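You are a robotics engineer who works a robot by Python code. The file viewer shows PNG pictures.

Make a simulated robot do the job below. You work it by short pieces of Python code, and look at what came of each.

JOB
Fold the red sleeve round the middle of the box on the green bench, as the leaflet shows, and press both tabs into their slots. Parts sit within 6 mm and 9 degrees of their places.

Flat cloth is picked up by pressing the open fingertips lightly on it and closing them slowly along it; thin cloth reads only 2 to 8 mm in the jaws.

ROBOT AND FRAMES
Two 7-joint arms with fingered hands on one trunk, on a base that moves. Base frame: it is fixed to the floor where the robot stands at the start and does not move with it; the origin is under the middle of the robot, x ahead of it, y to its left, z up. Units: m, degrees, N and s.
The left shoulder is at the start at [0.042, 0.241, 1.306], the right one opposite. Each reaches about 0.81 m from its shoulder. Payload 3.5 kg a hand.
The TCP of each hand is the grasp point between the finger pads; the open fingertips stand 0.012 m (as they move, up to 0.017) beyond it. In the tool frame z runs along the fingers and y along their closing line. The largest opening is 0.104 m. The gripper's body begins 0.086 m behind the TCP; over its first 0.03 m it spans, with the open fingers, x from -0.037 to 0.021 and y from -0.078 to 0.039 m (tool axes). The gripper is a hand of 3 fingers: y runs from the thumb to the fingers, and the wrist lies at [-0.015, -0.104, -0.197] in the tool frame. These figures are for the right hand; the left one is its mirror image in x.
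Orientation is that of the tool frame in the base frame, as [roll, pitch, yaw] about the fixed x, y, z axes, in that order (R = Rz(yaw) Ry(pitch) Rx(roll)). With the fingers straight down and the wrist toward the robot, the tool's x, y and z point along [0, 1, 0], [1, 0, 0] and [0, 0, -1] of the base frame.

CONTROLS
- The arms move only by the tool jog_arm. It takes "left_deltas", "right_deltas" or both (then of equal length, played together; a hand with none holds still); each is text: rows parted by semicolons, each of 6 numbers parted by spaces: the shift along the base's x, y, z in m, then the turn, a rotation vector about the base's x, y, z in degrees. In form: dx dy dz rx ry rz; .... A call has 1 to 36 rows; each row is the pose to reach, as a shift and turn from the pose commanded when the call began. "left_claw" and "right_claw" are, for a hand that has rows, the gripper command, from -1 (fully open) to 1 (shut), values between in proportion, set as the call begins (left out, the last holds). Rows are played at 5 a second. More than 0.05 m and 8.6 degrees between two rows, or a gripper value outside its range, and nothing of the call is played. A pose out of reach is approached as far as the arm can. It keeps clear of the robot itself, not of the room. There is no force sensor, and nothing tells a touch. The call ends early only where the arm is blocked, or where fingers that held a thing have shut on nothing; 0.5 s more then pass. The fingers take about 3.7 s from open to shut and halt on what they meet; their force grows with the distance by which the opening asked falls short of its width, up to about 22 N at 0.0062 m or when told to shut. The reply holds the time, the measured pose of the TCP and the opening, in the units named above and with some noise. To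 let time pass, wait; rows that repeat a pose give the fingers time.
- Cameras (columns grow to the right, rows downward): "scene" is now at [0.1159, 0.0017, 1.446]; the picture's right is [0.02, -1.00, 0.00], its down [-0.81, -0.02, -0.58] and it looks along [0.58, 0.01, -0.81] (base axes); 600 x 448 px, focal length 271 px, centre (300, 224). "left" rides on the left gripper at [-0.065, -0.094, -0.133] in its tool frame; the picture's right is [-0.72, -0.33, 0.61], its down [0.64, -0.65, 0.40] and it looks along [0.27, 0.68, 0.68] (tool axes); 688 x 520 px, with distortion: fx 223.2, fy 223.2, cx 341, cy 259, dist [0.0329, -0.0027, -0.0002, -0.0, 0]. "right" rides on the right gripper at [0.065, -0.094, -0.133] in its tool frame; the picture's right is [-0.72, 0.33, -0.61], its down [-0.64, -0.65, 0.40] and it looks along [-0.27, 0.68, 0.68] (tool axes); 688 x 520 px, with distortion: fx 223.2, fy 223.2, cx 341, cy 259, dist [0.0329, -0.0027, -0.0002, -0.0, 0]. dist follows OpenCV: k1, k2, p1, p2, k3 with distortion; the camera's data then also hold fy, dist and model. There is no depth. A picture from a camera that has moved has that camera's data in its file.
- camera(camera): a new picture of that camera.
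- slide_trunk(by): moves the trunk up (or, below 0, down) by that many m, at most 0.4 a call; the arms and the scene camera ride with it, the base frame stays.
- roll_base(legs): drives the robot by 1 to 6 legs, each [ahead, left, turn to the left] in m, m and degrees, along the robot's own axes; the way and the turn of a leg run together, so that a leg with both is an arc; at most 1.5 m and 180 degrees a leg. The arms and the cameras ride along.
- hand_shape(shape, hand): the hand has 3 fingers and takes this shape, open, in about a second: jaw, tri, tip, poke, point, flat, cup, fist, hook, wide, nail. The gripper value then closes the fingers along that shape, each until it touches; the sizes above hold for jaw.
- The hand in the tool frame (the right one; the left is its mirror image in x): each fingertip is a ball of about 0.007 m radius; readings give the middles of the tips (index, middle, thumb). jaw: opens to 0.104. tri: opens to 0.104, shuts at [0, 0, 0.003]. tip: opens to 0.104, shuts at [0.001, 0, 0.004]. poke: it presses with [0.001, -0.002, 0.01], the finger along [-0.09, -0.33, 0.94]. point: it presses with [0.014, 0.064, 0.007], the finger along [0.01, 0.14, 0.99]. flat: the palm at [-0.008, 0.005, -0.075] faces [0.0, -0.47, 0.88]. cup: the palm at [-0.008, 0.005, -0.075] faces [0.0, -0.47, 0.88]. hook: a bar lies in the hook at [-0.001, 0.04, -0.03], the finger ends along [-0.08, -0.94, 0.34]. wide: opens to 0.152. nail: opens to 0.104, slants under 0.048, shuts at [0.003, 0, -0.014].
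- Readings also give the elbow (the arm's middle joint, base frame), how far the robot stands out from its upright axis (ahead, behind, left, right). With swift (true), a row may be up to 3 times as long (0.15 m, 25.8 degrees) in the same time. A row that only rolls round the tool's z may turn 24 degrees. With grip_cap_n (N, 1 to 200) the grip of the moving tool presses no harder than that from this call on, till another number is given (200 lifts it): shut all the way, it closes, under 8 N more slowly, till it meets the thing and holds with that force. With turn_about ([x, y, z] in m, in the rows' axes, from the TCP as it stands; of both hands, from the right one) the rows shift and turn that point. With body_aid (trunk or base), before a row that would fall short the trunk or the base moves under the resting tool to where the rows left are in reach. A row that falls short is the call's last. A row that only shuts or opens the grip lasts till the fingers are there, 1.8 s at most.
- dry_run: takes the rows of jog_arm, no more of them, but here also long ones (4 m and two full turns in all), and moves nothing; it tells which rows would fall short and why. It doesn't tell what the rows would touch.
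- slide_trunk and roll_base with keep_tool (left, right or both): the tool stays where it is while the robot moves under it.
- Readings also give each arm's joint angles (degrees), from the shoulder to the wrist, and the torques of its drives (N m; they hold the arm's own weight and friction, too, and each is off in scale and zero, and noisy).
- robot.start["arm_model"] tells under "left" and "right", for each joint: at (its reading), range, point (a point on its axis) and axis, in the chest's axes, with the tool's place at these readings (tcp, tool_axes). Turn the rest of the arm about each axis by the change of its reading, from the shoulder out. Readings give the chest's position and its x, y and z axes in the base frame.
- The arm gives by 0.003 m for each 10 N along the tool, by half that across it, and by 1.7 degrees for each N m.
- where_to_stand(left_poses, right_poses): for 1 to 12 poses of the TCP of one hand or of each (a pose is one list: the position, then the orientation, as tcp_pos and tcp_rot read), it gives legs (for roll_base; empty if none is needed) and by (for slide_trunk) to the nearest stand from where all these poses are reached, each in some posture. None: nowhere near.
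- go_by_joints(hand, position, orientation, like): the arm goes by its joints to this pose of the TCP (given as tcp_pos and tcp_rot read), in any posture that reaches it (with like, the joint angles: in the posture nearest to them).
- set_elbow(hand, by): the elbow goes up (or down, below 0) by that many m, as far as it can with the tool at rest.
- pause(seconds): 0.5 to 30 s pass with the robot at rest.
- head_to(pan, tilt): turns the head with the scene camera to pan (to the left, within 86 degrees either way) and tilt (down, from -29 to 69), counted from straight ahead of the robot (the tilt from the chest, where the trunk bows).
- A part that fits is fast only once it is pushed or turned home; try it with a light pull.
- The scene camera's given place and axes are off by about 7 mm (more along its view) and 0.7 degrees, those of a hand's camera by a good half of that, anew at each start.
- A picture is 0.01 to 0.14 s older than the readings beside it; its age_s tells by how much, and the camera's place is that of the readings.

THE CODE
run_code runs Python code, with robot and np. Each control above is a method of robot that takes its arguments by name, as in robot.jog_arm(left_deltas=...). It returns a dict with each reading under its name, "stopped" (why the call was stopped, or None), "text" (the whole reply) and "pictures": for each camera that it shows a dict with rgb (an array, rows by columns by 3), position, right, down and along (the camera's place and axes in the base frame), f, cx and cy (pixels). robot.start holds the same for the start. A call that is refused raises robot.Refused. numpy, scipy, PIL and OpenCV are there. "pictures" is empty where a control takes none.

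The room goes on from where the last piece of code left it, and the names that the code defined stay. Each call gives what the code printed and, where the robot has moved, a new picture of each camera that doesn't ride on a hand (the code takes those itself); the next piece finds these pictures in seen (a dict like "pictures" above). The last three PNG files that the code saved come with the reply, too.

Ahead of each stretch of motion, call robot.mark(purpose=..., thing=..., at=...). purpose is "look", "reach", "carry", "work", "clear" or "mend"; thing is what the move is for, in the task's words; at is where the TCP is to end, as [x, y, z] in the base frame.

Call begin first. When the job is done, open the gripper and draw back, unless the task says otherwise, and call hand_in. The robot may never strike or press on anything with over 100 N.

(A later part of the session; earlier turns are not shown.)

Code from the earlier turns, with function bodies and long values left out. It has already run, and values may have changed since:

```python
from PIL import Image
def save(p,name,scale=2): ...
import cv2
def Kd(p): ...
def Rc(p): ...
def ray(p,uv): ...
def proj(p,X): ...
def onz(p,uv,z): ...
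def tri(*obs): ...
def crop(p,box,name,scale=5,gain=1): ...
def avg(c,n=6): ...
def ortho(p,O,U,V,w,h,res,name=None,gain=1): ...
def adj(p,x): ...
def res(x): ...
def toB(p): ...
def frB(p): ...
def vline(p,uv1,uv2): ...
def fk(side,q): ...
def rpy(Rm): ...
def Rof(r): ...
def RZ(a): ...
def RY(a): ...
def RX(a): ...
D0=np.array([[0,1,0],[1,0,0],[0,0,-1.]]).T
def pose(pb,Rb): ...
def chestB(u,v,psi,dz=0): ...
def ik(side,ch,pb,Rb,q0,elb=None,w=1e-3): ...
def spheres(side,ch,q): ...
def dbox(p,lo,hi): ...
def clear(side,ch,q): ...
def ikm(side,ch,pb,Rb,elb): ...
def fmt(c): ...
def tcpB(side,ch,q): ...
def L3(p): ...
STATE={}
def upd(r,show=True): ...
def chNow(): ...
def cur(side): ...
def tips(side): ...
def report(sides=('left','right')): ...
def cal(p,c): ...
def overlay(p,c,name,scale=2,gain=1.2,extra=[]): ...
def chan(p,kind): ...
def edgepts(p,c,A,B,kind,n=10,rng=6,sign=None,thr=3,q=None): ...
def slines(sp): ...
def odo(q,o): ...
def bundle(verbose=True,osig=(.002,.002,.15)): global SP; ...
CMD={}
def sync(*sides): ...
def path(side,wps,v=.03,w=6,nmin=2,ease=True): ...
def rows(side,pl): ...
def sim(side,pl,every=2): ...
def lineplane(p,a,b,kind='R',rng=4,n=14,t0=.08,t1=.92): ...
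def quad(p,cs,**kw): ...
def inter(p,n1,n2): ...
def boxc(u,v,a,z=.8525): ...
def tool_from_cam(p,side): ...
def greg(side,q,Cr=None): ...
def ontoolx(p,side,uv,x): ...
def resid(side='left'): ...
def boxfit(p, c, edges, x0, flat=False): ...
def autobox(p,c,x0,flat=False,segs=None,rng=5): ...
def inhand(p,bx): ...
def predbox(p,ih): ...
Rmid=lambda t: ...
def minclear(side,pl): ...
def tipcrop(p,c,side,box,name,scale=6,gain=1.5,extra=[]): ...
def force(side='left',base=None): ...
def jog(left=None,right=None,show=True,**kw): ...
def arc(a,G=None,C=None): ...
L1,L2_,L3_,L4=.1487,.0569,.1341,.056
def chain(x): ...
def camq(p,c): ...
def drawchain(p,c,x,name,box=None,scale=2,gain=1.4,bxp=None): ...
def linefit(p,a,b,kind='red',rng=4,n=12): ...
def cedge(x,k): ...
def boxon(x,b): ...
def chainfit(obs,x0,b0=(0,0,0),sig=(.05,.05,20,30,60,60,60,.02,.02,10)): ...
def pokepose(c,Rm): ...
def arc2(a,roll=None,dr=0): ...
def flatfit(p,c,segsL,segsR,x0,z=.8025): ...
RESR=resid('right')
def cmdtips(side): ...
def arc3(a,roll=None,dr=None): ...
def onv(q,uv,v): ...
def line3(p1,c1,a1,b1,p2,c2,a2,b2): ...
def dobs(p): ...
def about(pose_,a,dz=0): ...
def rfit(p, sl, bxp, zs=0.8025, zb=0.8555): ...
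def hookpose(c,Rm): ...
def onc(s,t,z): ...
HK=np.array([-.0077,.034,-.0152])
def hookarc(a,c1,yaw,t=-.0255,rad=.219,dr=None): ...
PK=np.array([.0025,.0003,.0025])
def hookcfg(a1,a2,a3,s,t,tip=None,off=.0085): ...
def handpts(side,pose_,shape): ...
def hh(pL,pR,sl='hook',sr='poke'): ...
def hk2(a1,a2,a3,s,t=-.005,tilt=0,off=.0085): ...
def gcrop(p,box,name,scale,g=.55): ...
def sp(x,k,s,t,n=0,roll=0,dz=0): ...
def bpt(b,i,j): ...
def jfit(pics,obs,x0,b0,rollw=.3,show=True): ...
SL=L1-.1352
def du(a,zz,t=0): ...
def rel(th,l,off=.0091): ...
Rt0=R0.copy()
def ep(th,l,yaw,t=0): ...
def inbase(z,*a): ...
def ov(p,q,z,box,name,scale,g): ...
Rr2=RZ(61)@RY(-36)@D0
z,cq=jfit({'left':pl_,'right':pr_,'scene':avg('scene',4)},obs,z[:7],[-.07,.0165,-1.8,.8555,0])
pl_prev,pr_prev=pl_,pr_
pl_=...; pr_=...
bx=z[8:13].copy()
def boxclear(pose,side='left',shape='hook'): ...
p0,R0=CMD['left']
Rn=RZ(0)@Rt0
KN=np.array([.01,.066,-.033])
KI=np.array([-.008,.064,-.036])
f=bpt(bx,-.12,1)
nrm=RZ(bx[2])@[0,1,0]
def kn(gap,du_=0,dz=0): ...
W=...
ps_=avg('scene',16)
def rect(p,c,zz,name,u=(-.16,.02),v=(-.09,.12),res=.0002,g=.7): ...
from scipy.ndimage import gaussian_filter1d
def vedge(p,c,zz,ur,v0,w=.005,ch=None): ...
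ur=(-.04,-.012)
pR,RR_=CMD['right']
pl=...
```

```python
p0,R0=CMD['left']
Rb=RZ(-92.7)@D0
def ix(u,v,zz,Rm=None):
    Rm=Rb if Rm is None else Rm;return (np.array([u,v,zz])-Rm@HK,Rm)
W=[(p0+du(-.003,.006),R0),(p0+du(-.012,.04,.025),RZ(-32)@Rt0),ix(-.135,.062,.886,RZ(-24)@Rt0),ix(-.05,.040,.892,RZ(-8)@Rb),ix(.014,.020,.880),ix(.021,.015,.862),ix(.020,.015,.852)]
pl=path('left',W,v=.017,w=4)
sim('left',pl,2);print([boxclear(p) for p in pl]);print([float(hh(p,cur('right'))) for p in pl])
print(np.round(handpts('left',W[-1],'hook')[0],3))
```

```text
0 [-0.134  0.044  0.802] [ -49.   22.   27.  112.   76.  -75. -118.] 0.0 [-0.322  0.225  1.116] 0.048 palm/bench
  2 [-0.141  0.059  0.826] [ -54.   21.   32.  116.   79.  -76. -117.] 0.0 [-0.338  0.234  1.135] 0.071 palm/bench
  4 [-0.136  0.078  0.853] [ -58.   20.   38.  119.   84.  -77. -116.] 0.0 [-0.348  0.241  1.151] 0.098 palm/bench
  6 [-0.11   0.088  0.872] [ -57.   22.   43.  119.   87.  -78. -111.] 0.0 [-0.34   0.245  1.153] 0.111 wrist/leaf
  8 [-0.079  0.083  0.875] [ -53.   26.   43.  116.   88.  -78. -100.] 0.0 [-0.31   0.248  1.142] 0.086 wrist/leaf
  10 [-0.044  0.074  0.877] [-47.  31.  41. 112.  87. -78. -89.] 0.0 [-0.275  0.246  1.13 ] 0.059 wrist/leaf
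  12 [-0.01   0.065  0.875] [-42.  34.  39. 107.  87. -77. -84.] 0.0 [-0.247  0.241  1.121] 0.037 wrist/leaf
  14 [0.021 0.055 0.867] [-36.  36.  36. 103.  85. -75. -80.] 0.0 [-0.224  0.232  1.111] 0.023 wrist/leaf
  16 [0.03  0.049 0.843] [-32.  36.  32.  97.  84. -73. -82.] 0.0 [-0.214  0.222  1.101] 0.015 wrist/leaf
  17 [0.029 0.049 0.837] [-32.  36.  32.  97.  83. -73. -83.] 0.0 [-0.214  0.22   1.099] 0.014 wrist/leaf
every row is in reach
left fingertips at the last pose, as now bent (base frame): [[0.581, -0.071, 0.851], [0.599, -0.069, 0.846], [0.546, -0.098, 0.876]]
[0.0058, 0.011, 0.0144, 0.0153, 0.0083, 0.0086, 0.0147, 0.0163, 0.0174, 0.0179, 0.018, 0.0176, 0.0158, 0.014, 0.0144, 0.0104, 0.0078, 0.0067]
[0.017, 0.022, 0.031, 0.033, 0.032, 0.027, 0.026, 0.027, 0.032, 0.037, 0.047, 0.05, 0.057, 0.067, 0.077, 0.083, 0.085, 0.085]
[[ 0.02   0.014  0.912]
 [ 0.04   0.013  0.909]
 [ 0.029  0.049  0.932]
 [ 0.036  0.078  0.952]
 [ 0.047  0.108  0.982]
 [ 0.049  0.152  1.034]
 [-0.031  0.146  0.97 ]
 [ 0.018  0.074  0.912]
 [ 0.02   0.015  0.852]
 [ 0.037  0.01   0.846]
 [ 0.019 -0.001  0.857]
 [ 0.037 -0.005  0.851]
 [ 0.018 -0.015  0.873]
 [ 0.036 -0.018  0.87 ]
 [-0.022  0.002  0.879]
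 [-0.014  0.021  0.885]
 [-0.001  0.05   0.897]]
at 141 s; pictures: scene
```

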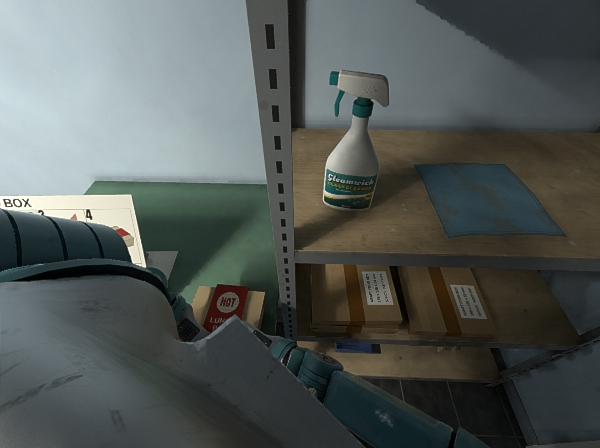

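```python
Rb=RY(-3)@RZ(-92.7+26)@D0
W=[(p0+du(-.003,.006),R0),(p0+du(-.014,.04,.025),RZ(-32)@Rt0),ix(-.140,.062,.886,RZ(-22)@Rt0),ix(-.05,.034,.892,RZ(-22)@Rb),ix(.012,.007,.880),ix(.019,.001,.863),ix(.017,.001,.852)]
pl=path('left',W,v=.017,w=5)
print(fmt(minclear('left',pl)),[boxclear(p) for p in pl]);print([float(hh(p,cur('right'))) for p in pl])
print(np.round(handpts('left',W[-1],'hook')[0][8:],3))
t=robot.dry_run(left_deltas=rows('left',pl))['text'];print(t)
if 'short' not in t and minclear('left',pl)[0]>.035 and min(boxclear(p) for p in pl)>.002:
    robot.mark(purpose='reach',thing='red sleeve, back panel',at=L3(frB(W[-1][0])))
    r=jog(left=pl)
    print(force('left'),force('right',RESR))
    pl_=avg('left',12);pr_=avg('right',16)
    gcrop(pl_,(250,130,560,440),'l.png',4,.7)
    gcrop(pr_,(220,240,430,420),'r.png',7,.55)
```

```text
0.047 palm/bench [0.0055, 0.0113, 0.0156, 0.0175, 0.0118, 0.0088, 0.0144, 0.016, 0.0172, 0.0181, 0.0186, 0.0188, 0.0186, 0.0175, 0.0153, 0.0154, 0.0137, 0.0092, 0.0072, 0.0057]
[0.017, 0.022, 0.03, 0.035, 0.034, 0.028, 0.026, 0.025, 0.029, 0.032, 0.037, 0.036, 0.037, 0.043, 0.054, 0.066, 0.078, 0.084, 0.085, 0.085]
[[ 0.017  0.001  0.852]
 [ 0.034  0.004  0.847]
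 [ 0.023 -0.014  0.857]
 [ 0.041 -0.009  0.852]
 [ 0.027 -0.027  0.873]
 [ 0.045 -0.021  0.871]
 [-0.016 -0.029  0.877]
 [-0.018 -0.009  0.883]
 [-0.019  0.023  0.895]]
every row is in reach
left fingertips at the last pose, as now bent (base frame): [[0.582, -0.085, 0.851], [0.599, -0.076, 0.847], [0.562, -0.125, 0.874]]
t 145.9 base [-0.433  -0.1576] -39.6 chest [-0.4163 -0.1716  1.3061]
left tcp [0.0143 0.0339 0.8328] y [ 0.394 -0.919  0.019] z [ 0.052  0.002 -0.999] w 0.0403 
   q [-31.7, 15.0, 40.2, 109.9, 64.6, -67.5, -64.7] tau [-0.7, 5.84, 2.62, 4.21, 0.57, 0.34, -0.05] 
   elbow [-0.3004  0.1683  1.0556] 0.065 wrist/leaf tips [[0.0193, 0.0007, 0.8492], [0.0369, 0.0038, 0.8441], [-0.0141, -0.0309, 0.872]]
[-1.   1.2  0.7] [-1.5 -4.2 14.5]
at 146 s; pictures: scene, l.png, r.png
```

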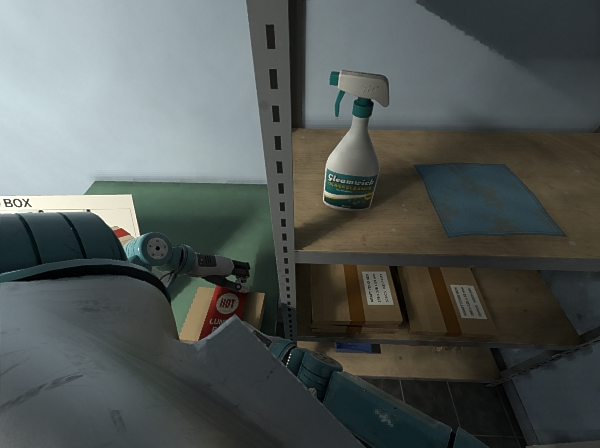

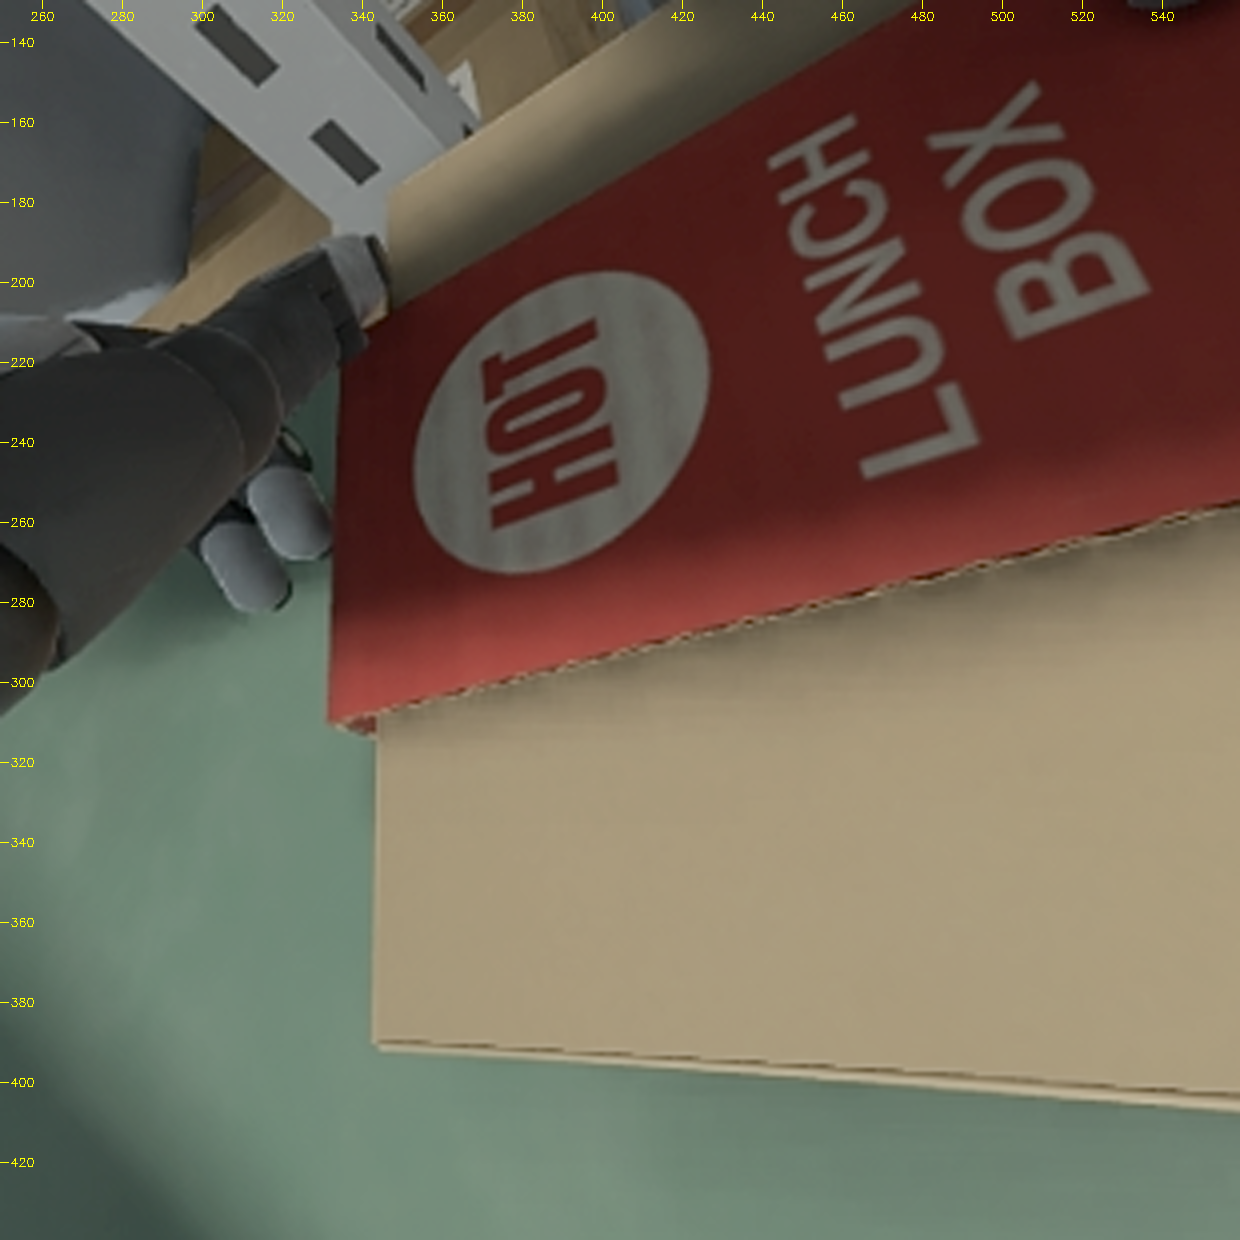

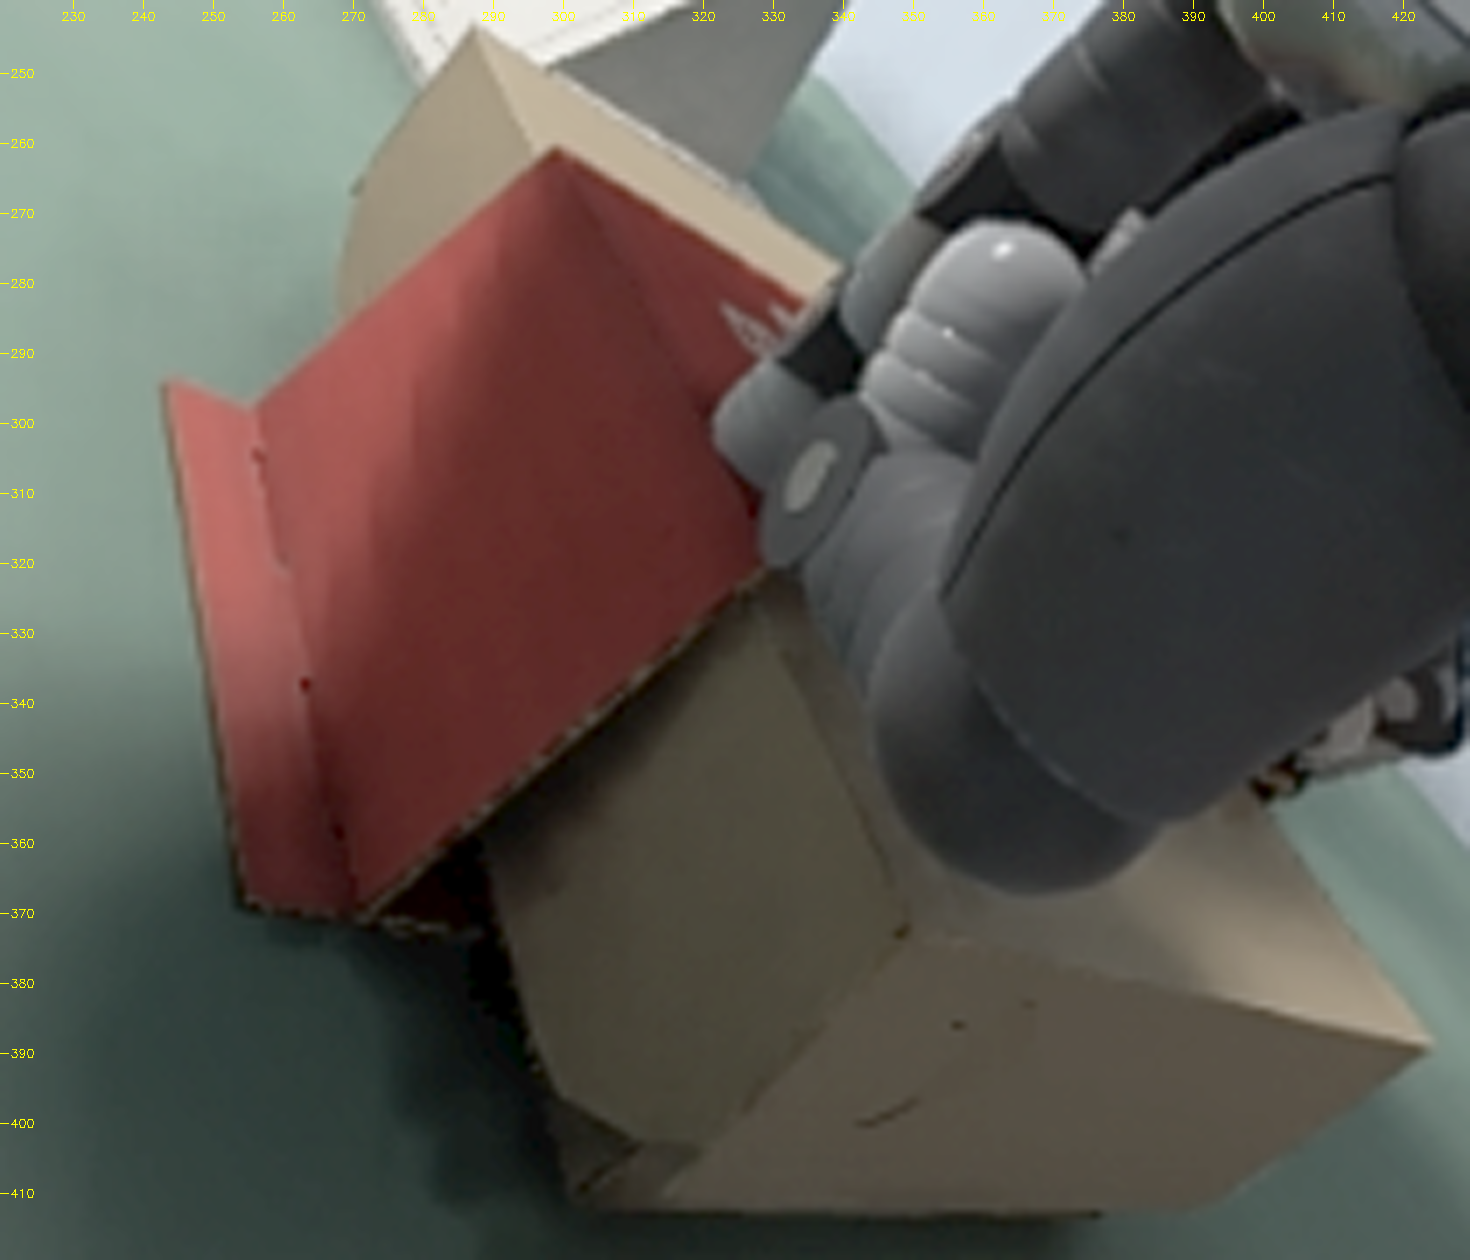

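```python
pl_prev,pr_prev=pl_,pr_
p0,R0=CMD['left'];pR,RR_=CMD['right']
dl=[.002,.005,.008,.0105,.0125,.014,.0155,.016];dr=[0,0,0,.0003,.0013,.0025,.0036,.004]
pl=[(p0+du(-a,0),R0) for a in dl];pr=[(pR+du(-a,0),RR_) for a in dr]
t=robot.dry_run(left_deltas=rows('left',pl),right_deltas=rows('right',pr))['text'];print(t[:60])
if 'short' not in t:
    robot.mark(purpose='work',thing='red sleeve',at=L3(frB(pl[-1][0])))
    r=jog(left=pl,right=pr)
    print(force('left'),force('right',RESR))
    pl_=avg('left',12);pr_=avg('right',16)
    gcrop(pl_,(250,130,560,440),'l.png',4,.7)
    gcrop(pr_,(220,240,430,420),'r.png',7,.55)
```

```text
every row is in reach
left fingertips at the last pose, as n
t 147.9 base [-0.433  -0.1576] -39.6 chest [-0.4159 -0.1716  1.3061]
left tcp [-0.0007  0.0371  0.8352] y [ 0.396 -0.918  0.017] z [ 0.052  0.003 -0.999] w 0.0403 
   q [-34.2, 13.1, 40.7, 112.5, 64.8, -67.1, -64.9] tau [-2.32, 4.09, 2.06, 4.03, 0.63, -0.48, -0.03] 
   elbow [-0.3162  0.1685  1.059 ] 0.076 wrist/leaf tips [[0.0044, 0.0039, 0.8516], [0.022, 0.007, 0.8464], [-0.0289, -0.0278, 0.8743]]
right tcp [-0.1317 -0.0126  0.8659] y [0.394 0.698 0.598] z [ 0.29   0.522 -0.802] w 0.0003 
   q [41.5, -12.8, -109.8, 68.2, 12.8, 3.3, 29.5] tau [4.15, -2.74, 0.24, 0.98, -0.1, -0.91, -0.06] 
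   elbow [-0.3684 -0.4058  1.0701] 0.088 palm/bench tips [[-0.1313, -0.0075, 0.8642], [-0.1395, -0.044, 0.9014], [-0.1501, -0.0325, 0.8966]]
[2.6 0.9 0.2] [ 0.2 -3.1 11.9]
at 148 s; pictures: scene, l.png, r.png
```

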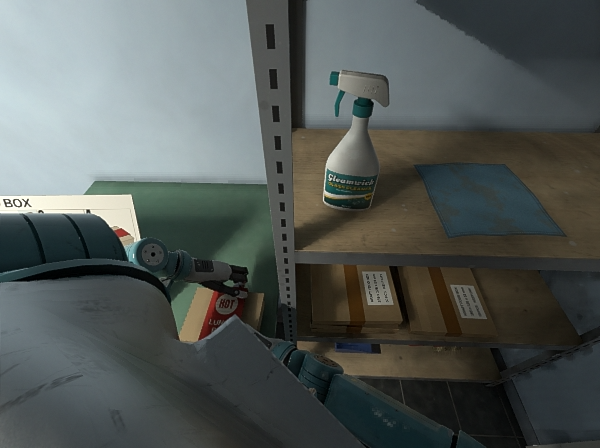

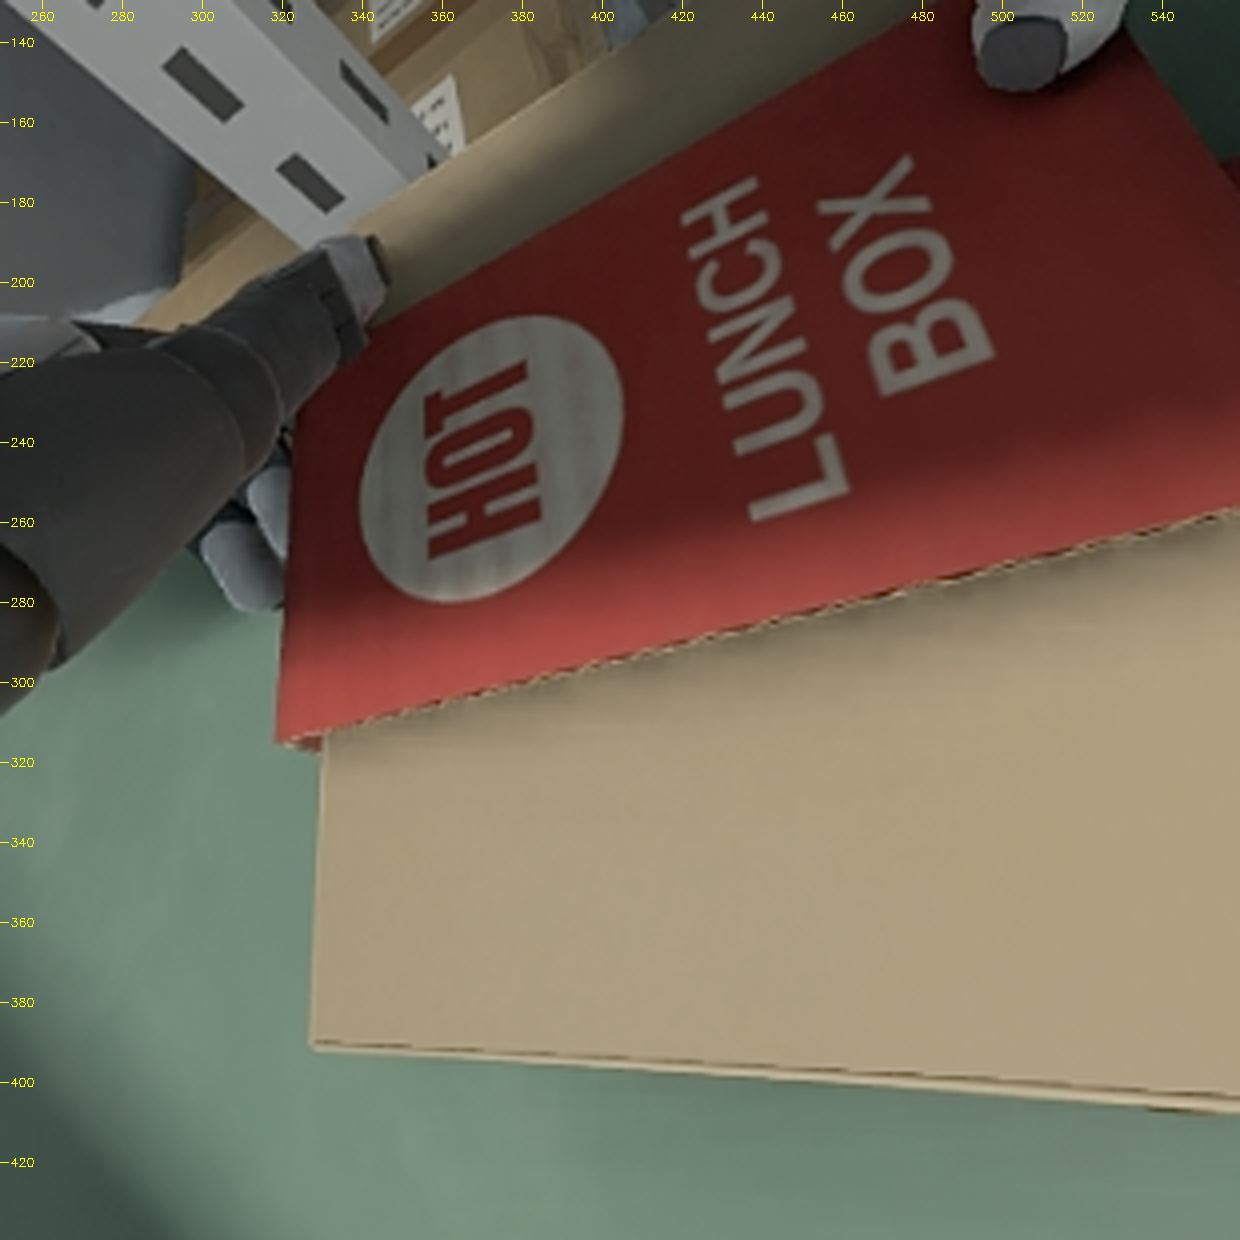

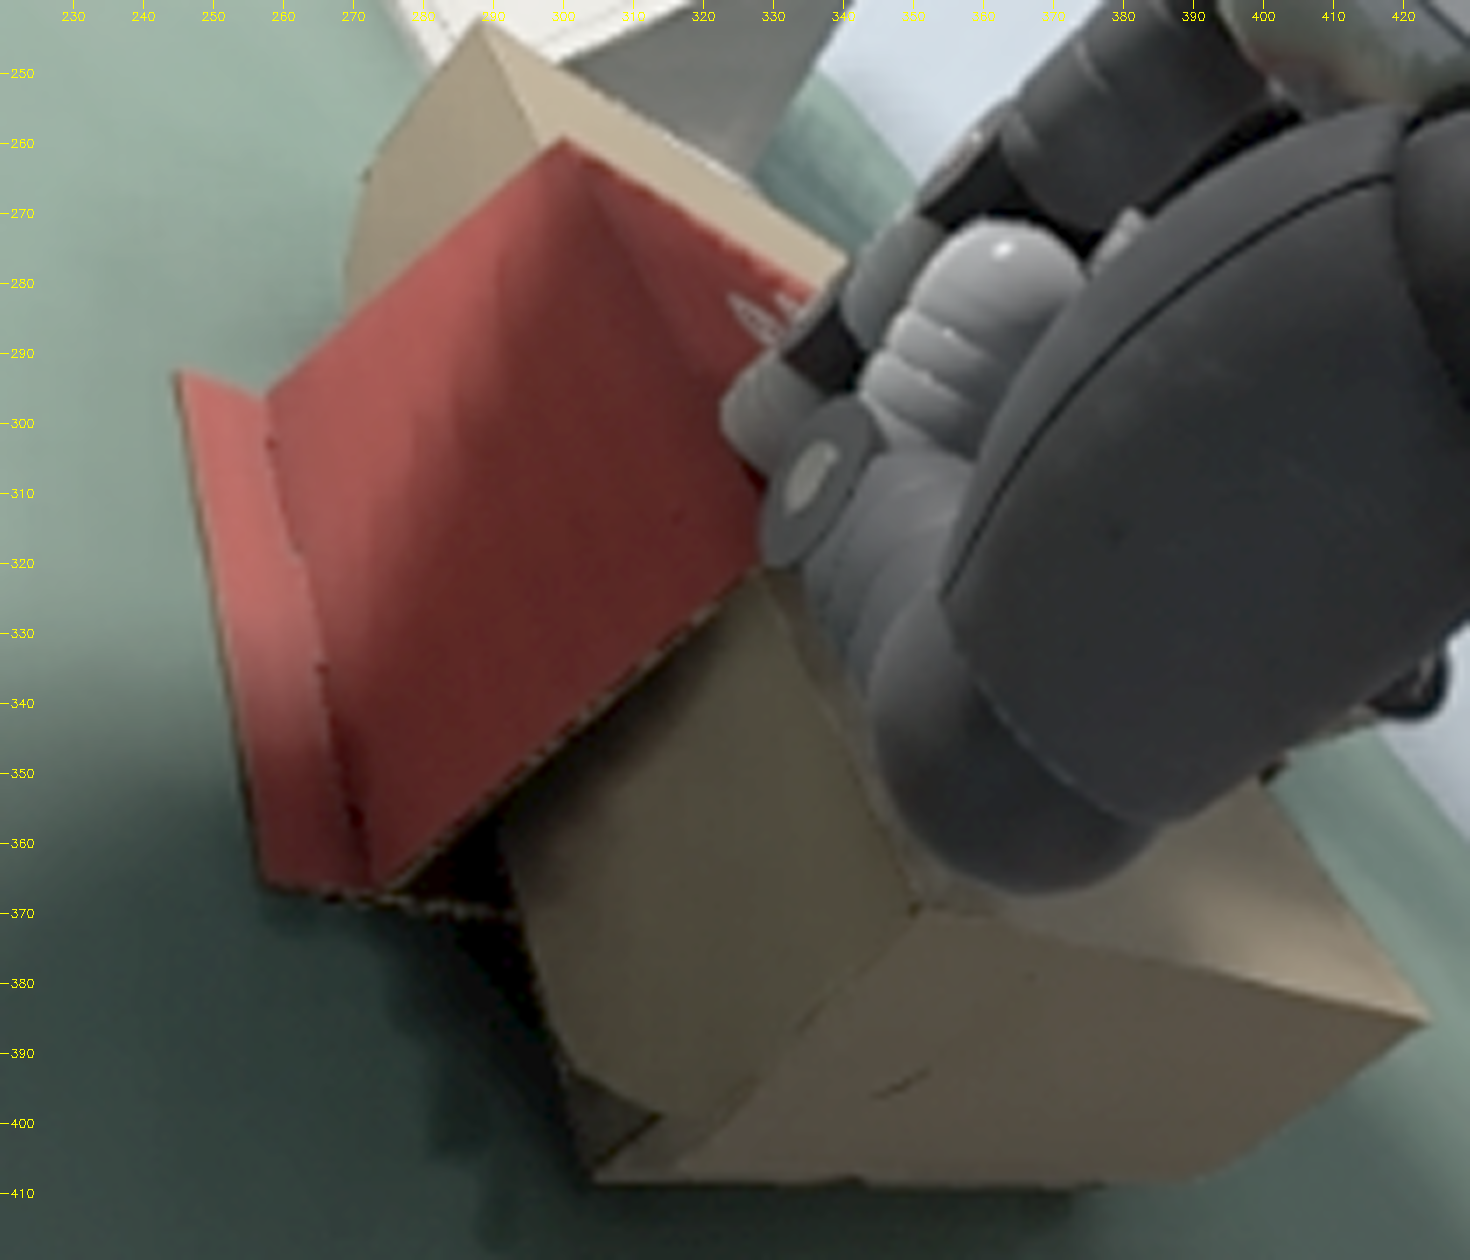

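```python
obs=[('left',(2,0,.04,-.001),(318.2,315)),('left',('b',1,1),(327.3,390.3)),
('right',(0,0,-.04),(257,366)),('right',(0,0,.04,.001),(245,292.5)),('right',(3,L4,-.04),(273.5,367.3)),('right',(3,0,.04,-.001),(300,259.2)),('right',('b',-1,-1),(350.7,369.3)),('right',('b',1,-1),(423.8,385.7)),('right',('b',-1,1),(289,241.5))]
z,cq=jfit({'left':pl_,'right':pr_},obs,z[:7],[-.07,.0165,-1.8,.8555,0],rollw=2)
print('end in base',inbase(z,3,L4,0),'slot',SL)
print({k:v for k,v in STATE.items() if 'trunk' in k or 'chest' in k})
print(robot.start['text'][:2500])
gcrop(pr_,(235,280,300,378),'r.png',14,.55)
gcrop(pl_,(440,60,688,300),'l.png',5,.55)
```

```text
sleeve [-0.0094  0.0102 -1.9307  0.4943 81.0632 98.7002 79.6164  0.1515] total 259.4 box [-0.0716  0.0151 -3.4126  0.855   0.5482] cams [-0.0005  0.0002 -0.0002  0.0866  0.1345 -0.1065  0.0005 -0.0002  0.0005 -0.1838  0.2047 -0.0706]
res [[0.4, -0.2], [-0.3, 0.1], [0.3, 0.4], [-0.1, -0.7], [0.2, -0.7], [-0.2, 0.9], [0.3, -0.2], [-0.0, 0.7], [-0.8, -0.2]]
box rel (ideal -0.0676,0) [-0.0623  0.0028] c3 [-0.1351  0.0143  0.8586] end [-0.1449  0.0147  0.8034] slot [-0.1445  0.0147  0.8017]
end in base [ 0.0131 -0.      0.0017] slot 0.013500000000000012
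{'trunk travel left (down, up)': [-0.4, 0.354], 'chest position': [0.232, -0.3933, 1.3061], 'chest axes': [[0.9366, -0.3449, -0.0616], [0.3456, 0.9384, 0.0003], [0.0577, -0.0216, 0.9981]]}
time: 0.0
left_tcp_pos: [0.5004, 0.2362, 1.1039]
left_tcp_rot: [180.0, 0.1, 90.0]
left_width: 0.1036
left_shape: jaw
left_fingertips: [[-0.0061, 0.0573, 0.0034], [0.0113, 0.0589, 0.0045], [-0.0002, -0.0595, 0.0017]]
left_joint angles: [39.2, 19.0, -11.5, 116.7, 19.6, -110.2, 19.6]
left_joint torques: [11.59, 2.34, 2.45, 2.98, -0.19, 0.6, -0.03]
left_elbow: [0.2343, 0.3329, 1.0892]
right_tcp_pos: [0.3904, -0.19, 1.052]
right_tcp_rot: [180.0, -0.1, 90.0]
right_width: 0.1036
right_shape: jaw
right_fingertips: [[0.0055, 0.0582, 0.0023], [-0.0112, 0.0588, 0.0041], [0.0001, -0.0589, 0.0026]]
right_joint angles: [15.5, -0.5, -8.7, 139.9, -4.5, -115.2, 5.7]
right_joint torques: [6.4, -1.12, 0.27, 3.35, -0.03, 0.62, 0.04]
right_elbow: [0.1318, -0.2337, 1.0159]
trunk travel left (down, up): [-0.401, 0.353]
robot x, y, heading: [-0.0009, -0.0019, 0.1]
stands out: [0.576, 0.24, 0.397, 0.294]
chest position: [0.0221, -0.0003, 1.3075]
chest axes: [[0.9981, 0.0, -0.061], [0.0, 1.0, 0.0], [0.061, 0.0, 0.9981]]
head pan, tilt: [1.2, 54.3]
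at 148 s; pictures: r.png, l.png
```

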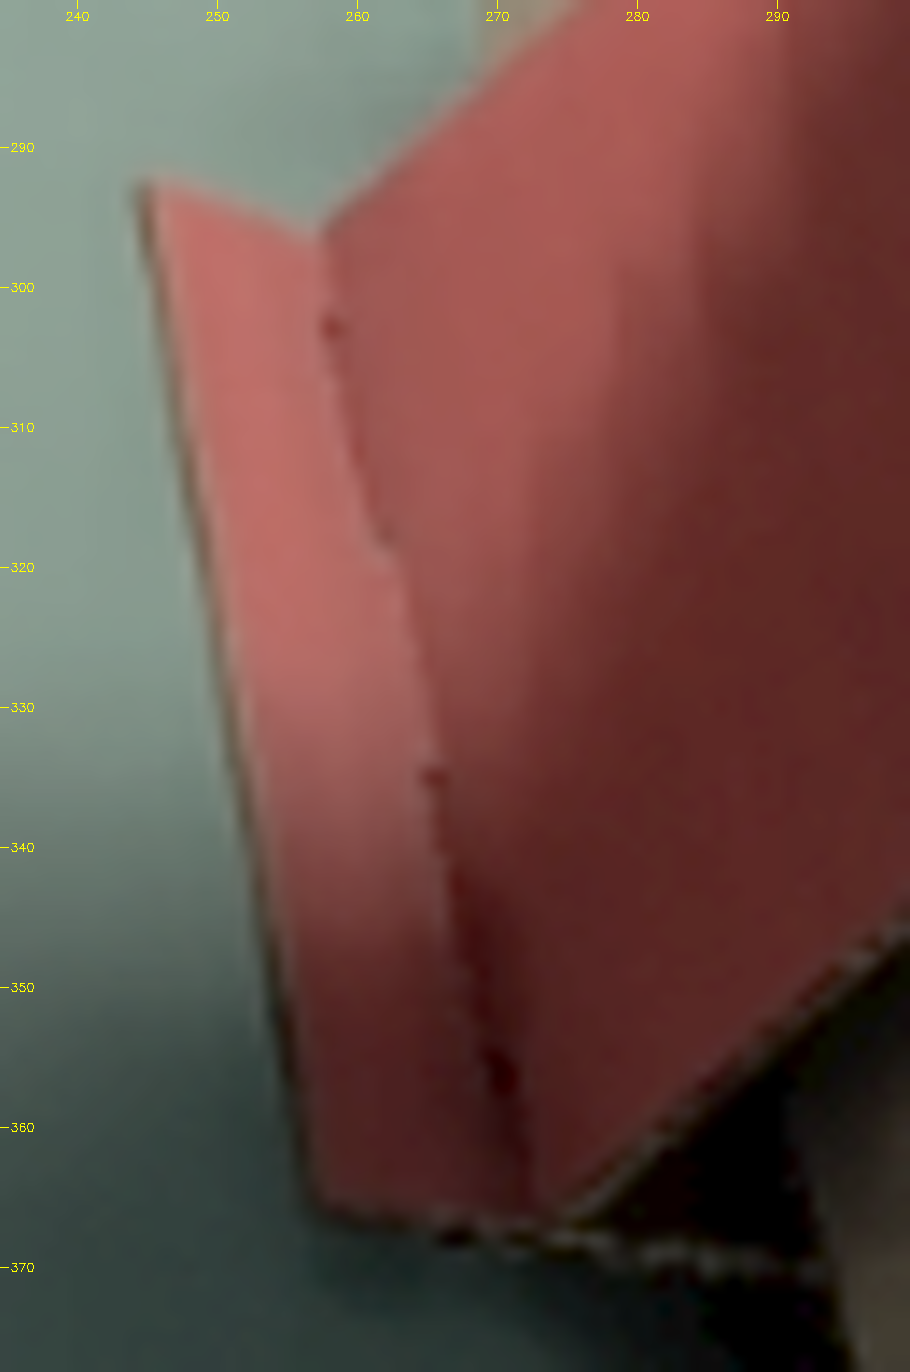

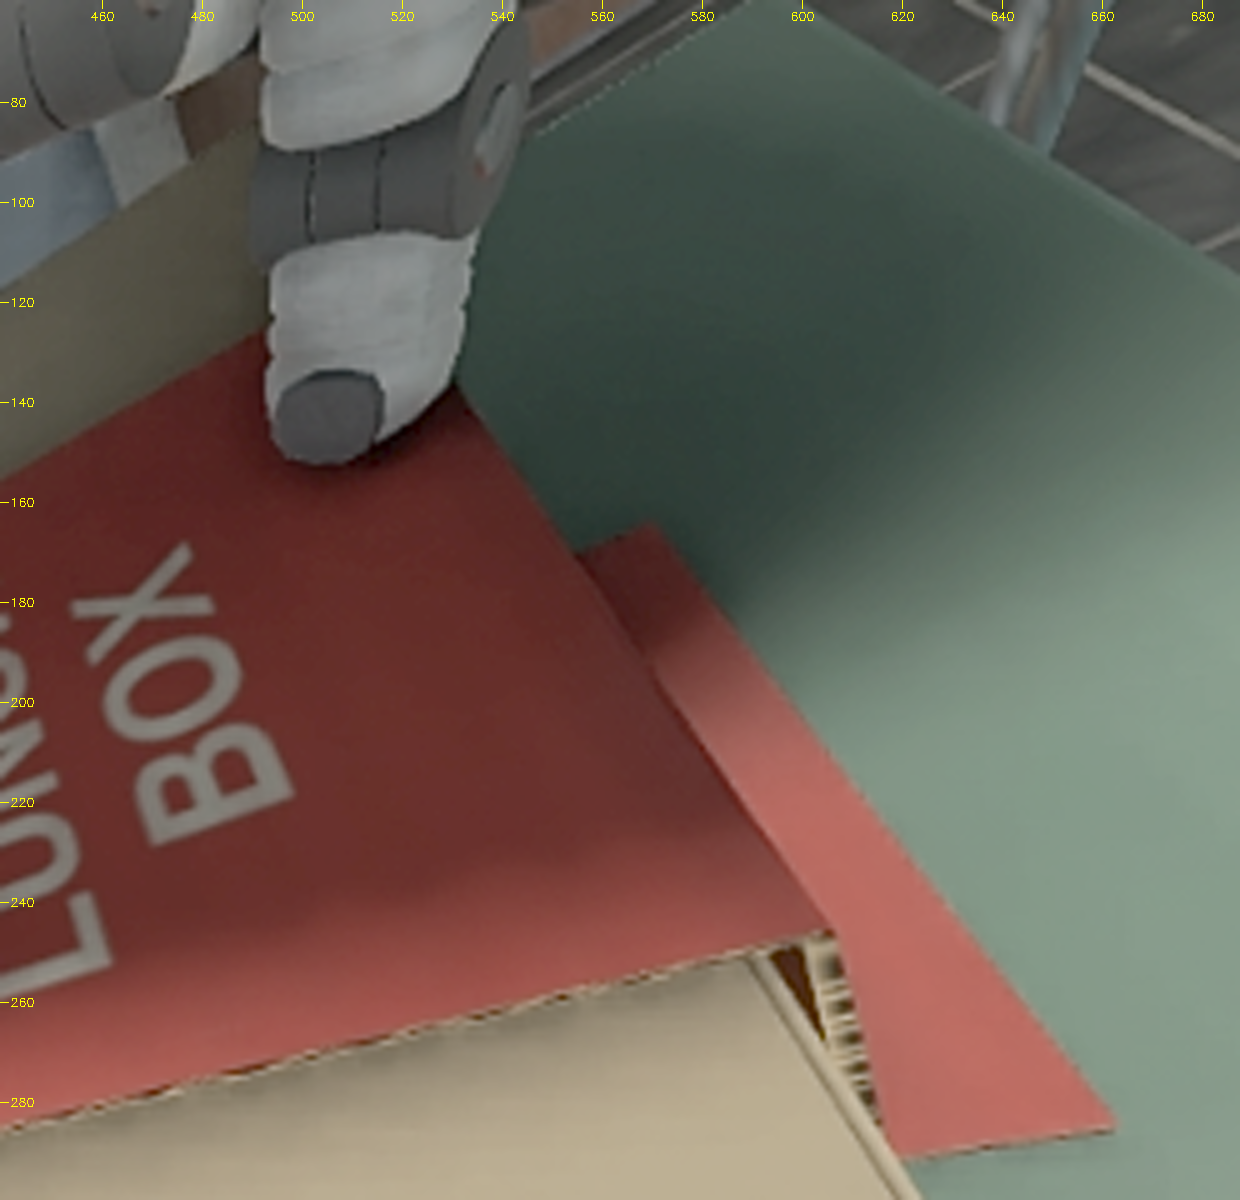

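```python
pl_prev,pr_prev=pl_,pr_
p0,R0=CMD['left'];pR,RR_=CMD['right'];b0=pR+RR_@PK
Rr3=RY(-11)@Rr2
W=[pokepose(b0+[.001,0,.012],RR_),pokepose(b0+[-.004,0,.021],RR_),pokepose([-.158,-.006,.874],Rr3)]
pr=path('right',W,v=.006,w=3)
pl=[(p0+du(.003*min(1,(i+1)/2),0),R0) for i in range(len(pr))]
t=robot.dry_run(left_deltas=rows('left',pl),right_deltas=rows('right',pr))['text'];print(len(pr),t[:200])
if 'short' not in t:
    robot.mark(purpose='reach',thing="red sleeve, lip by the slots",at=L3(frB(pokepose([-.1525,0,.807],Rr3)[0])))
    r=jog(left=pl,right=pr)
    print(force('left'),force('right',RESR))
    pl_=avg('left',12);pr_=avg('right',16)
    gcrop(pl_,(290,100,688,440),'l.png',4,.6)
    gcrop(pr_,(240,250,470,430),'r.png',7,.55)
```

```text
10 every row is in reach
left fingertips at the last pose, as now bent (base frame): [[0.57, -0.089, 0.851], [0.586, -0.08, 0.846], [0.55, -0.129, 0.874]]
right fingertips at the last pose, as now bent (
t 150.4 base [-0.433  -0.1576] -39.6 chest [-0.4164 -0.1719  1.3054]
left tcp [0.0005 0.0355 0.8354] y [ 0.393 -0.919  0.019] z [ 0.052  0.002 -0.999] w 0.0403 
   q [-33.9, 13.3, 40.5, 112.2, 64.7, -67.1, -64.9] tau [-1.45, 5.01, 2.88, 4.5, 0.51, 0.23, -0.02] 
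   elbow [-0.313   0.1718  1.0629] 0.075 wrist/leaf tips [[0.0058, 0.0006, 0.8515], [0.023, 0.0053, 0.8467], [-0.028, -0.0293, 0.8746]]
right tcp [-0.1587 -0.0083  0.8772] y [0.278 0.703 0.655] z [ 0.436  0.515 -0.738] w 0.0003 
   q [31.7, -6.0, -102.6, 77.0, 1.5, 1.0, 18.3] tau [4.69, -7.19, 3.48, 4.87, 0.1, 0.73, 0.07] 
   elbow [-0.4131 -0.4106  1.039 ] 0.093 palm/bench tips [[-0.1591, -0.0056, 0.8744], [-0.173, -0.0394, 0.9108], [-0.1825, -0.0279, 0.9041]]
[-0.2  0.5 -0.6] [-2.9 -3.5  1.5]
at 150 s; pictures: scene, l.png, r.png
```

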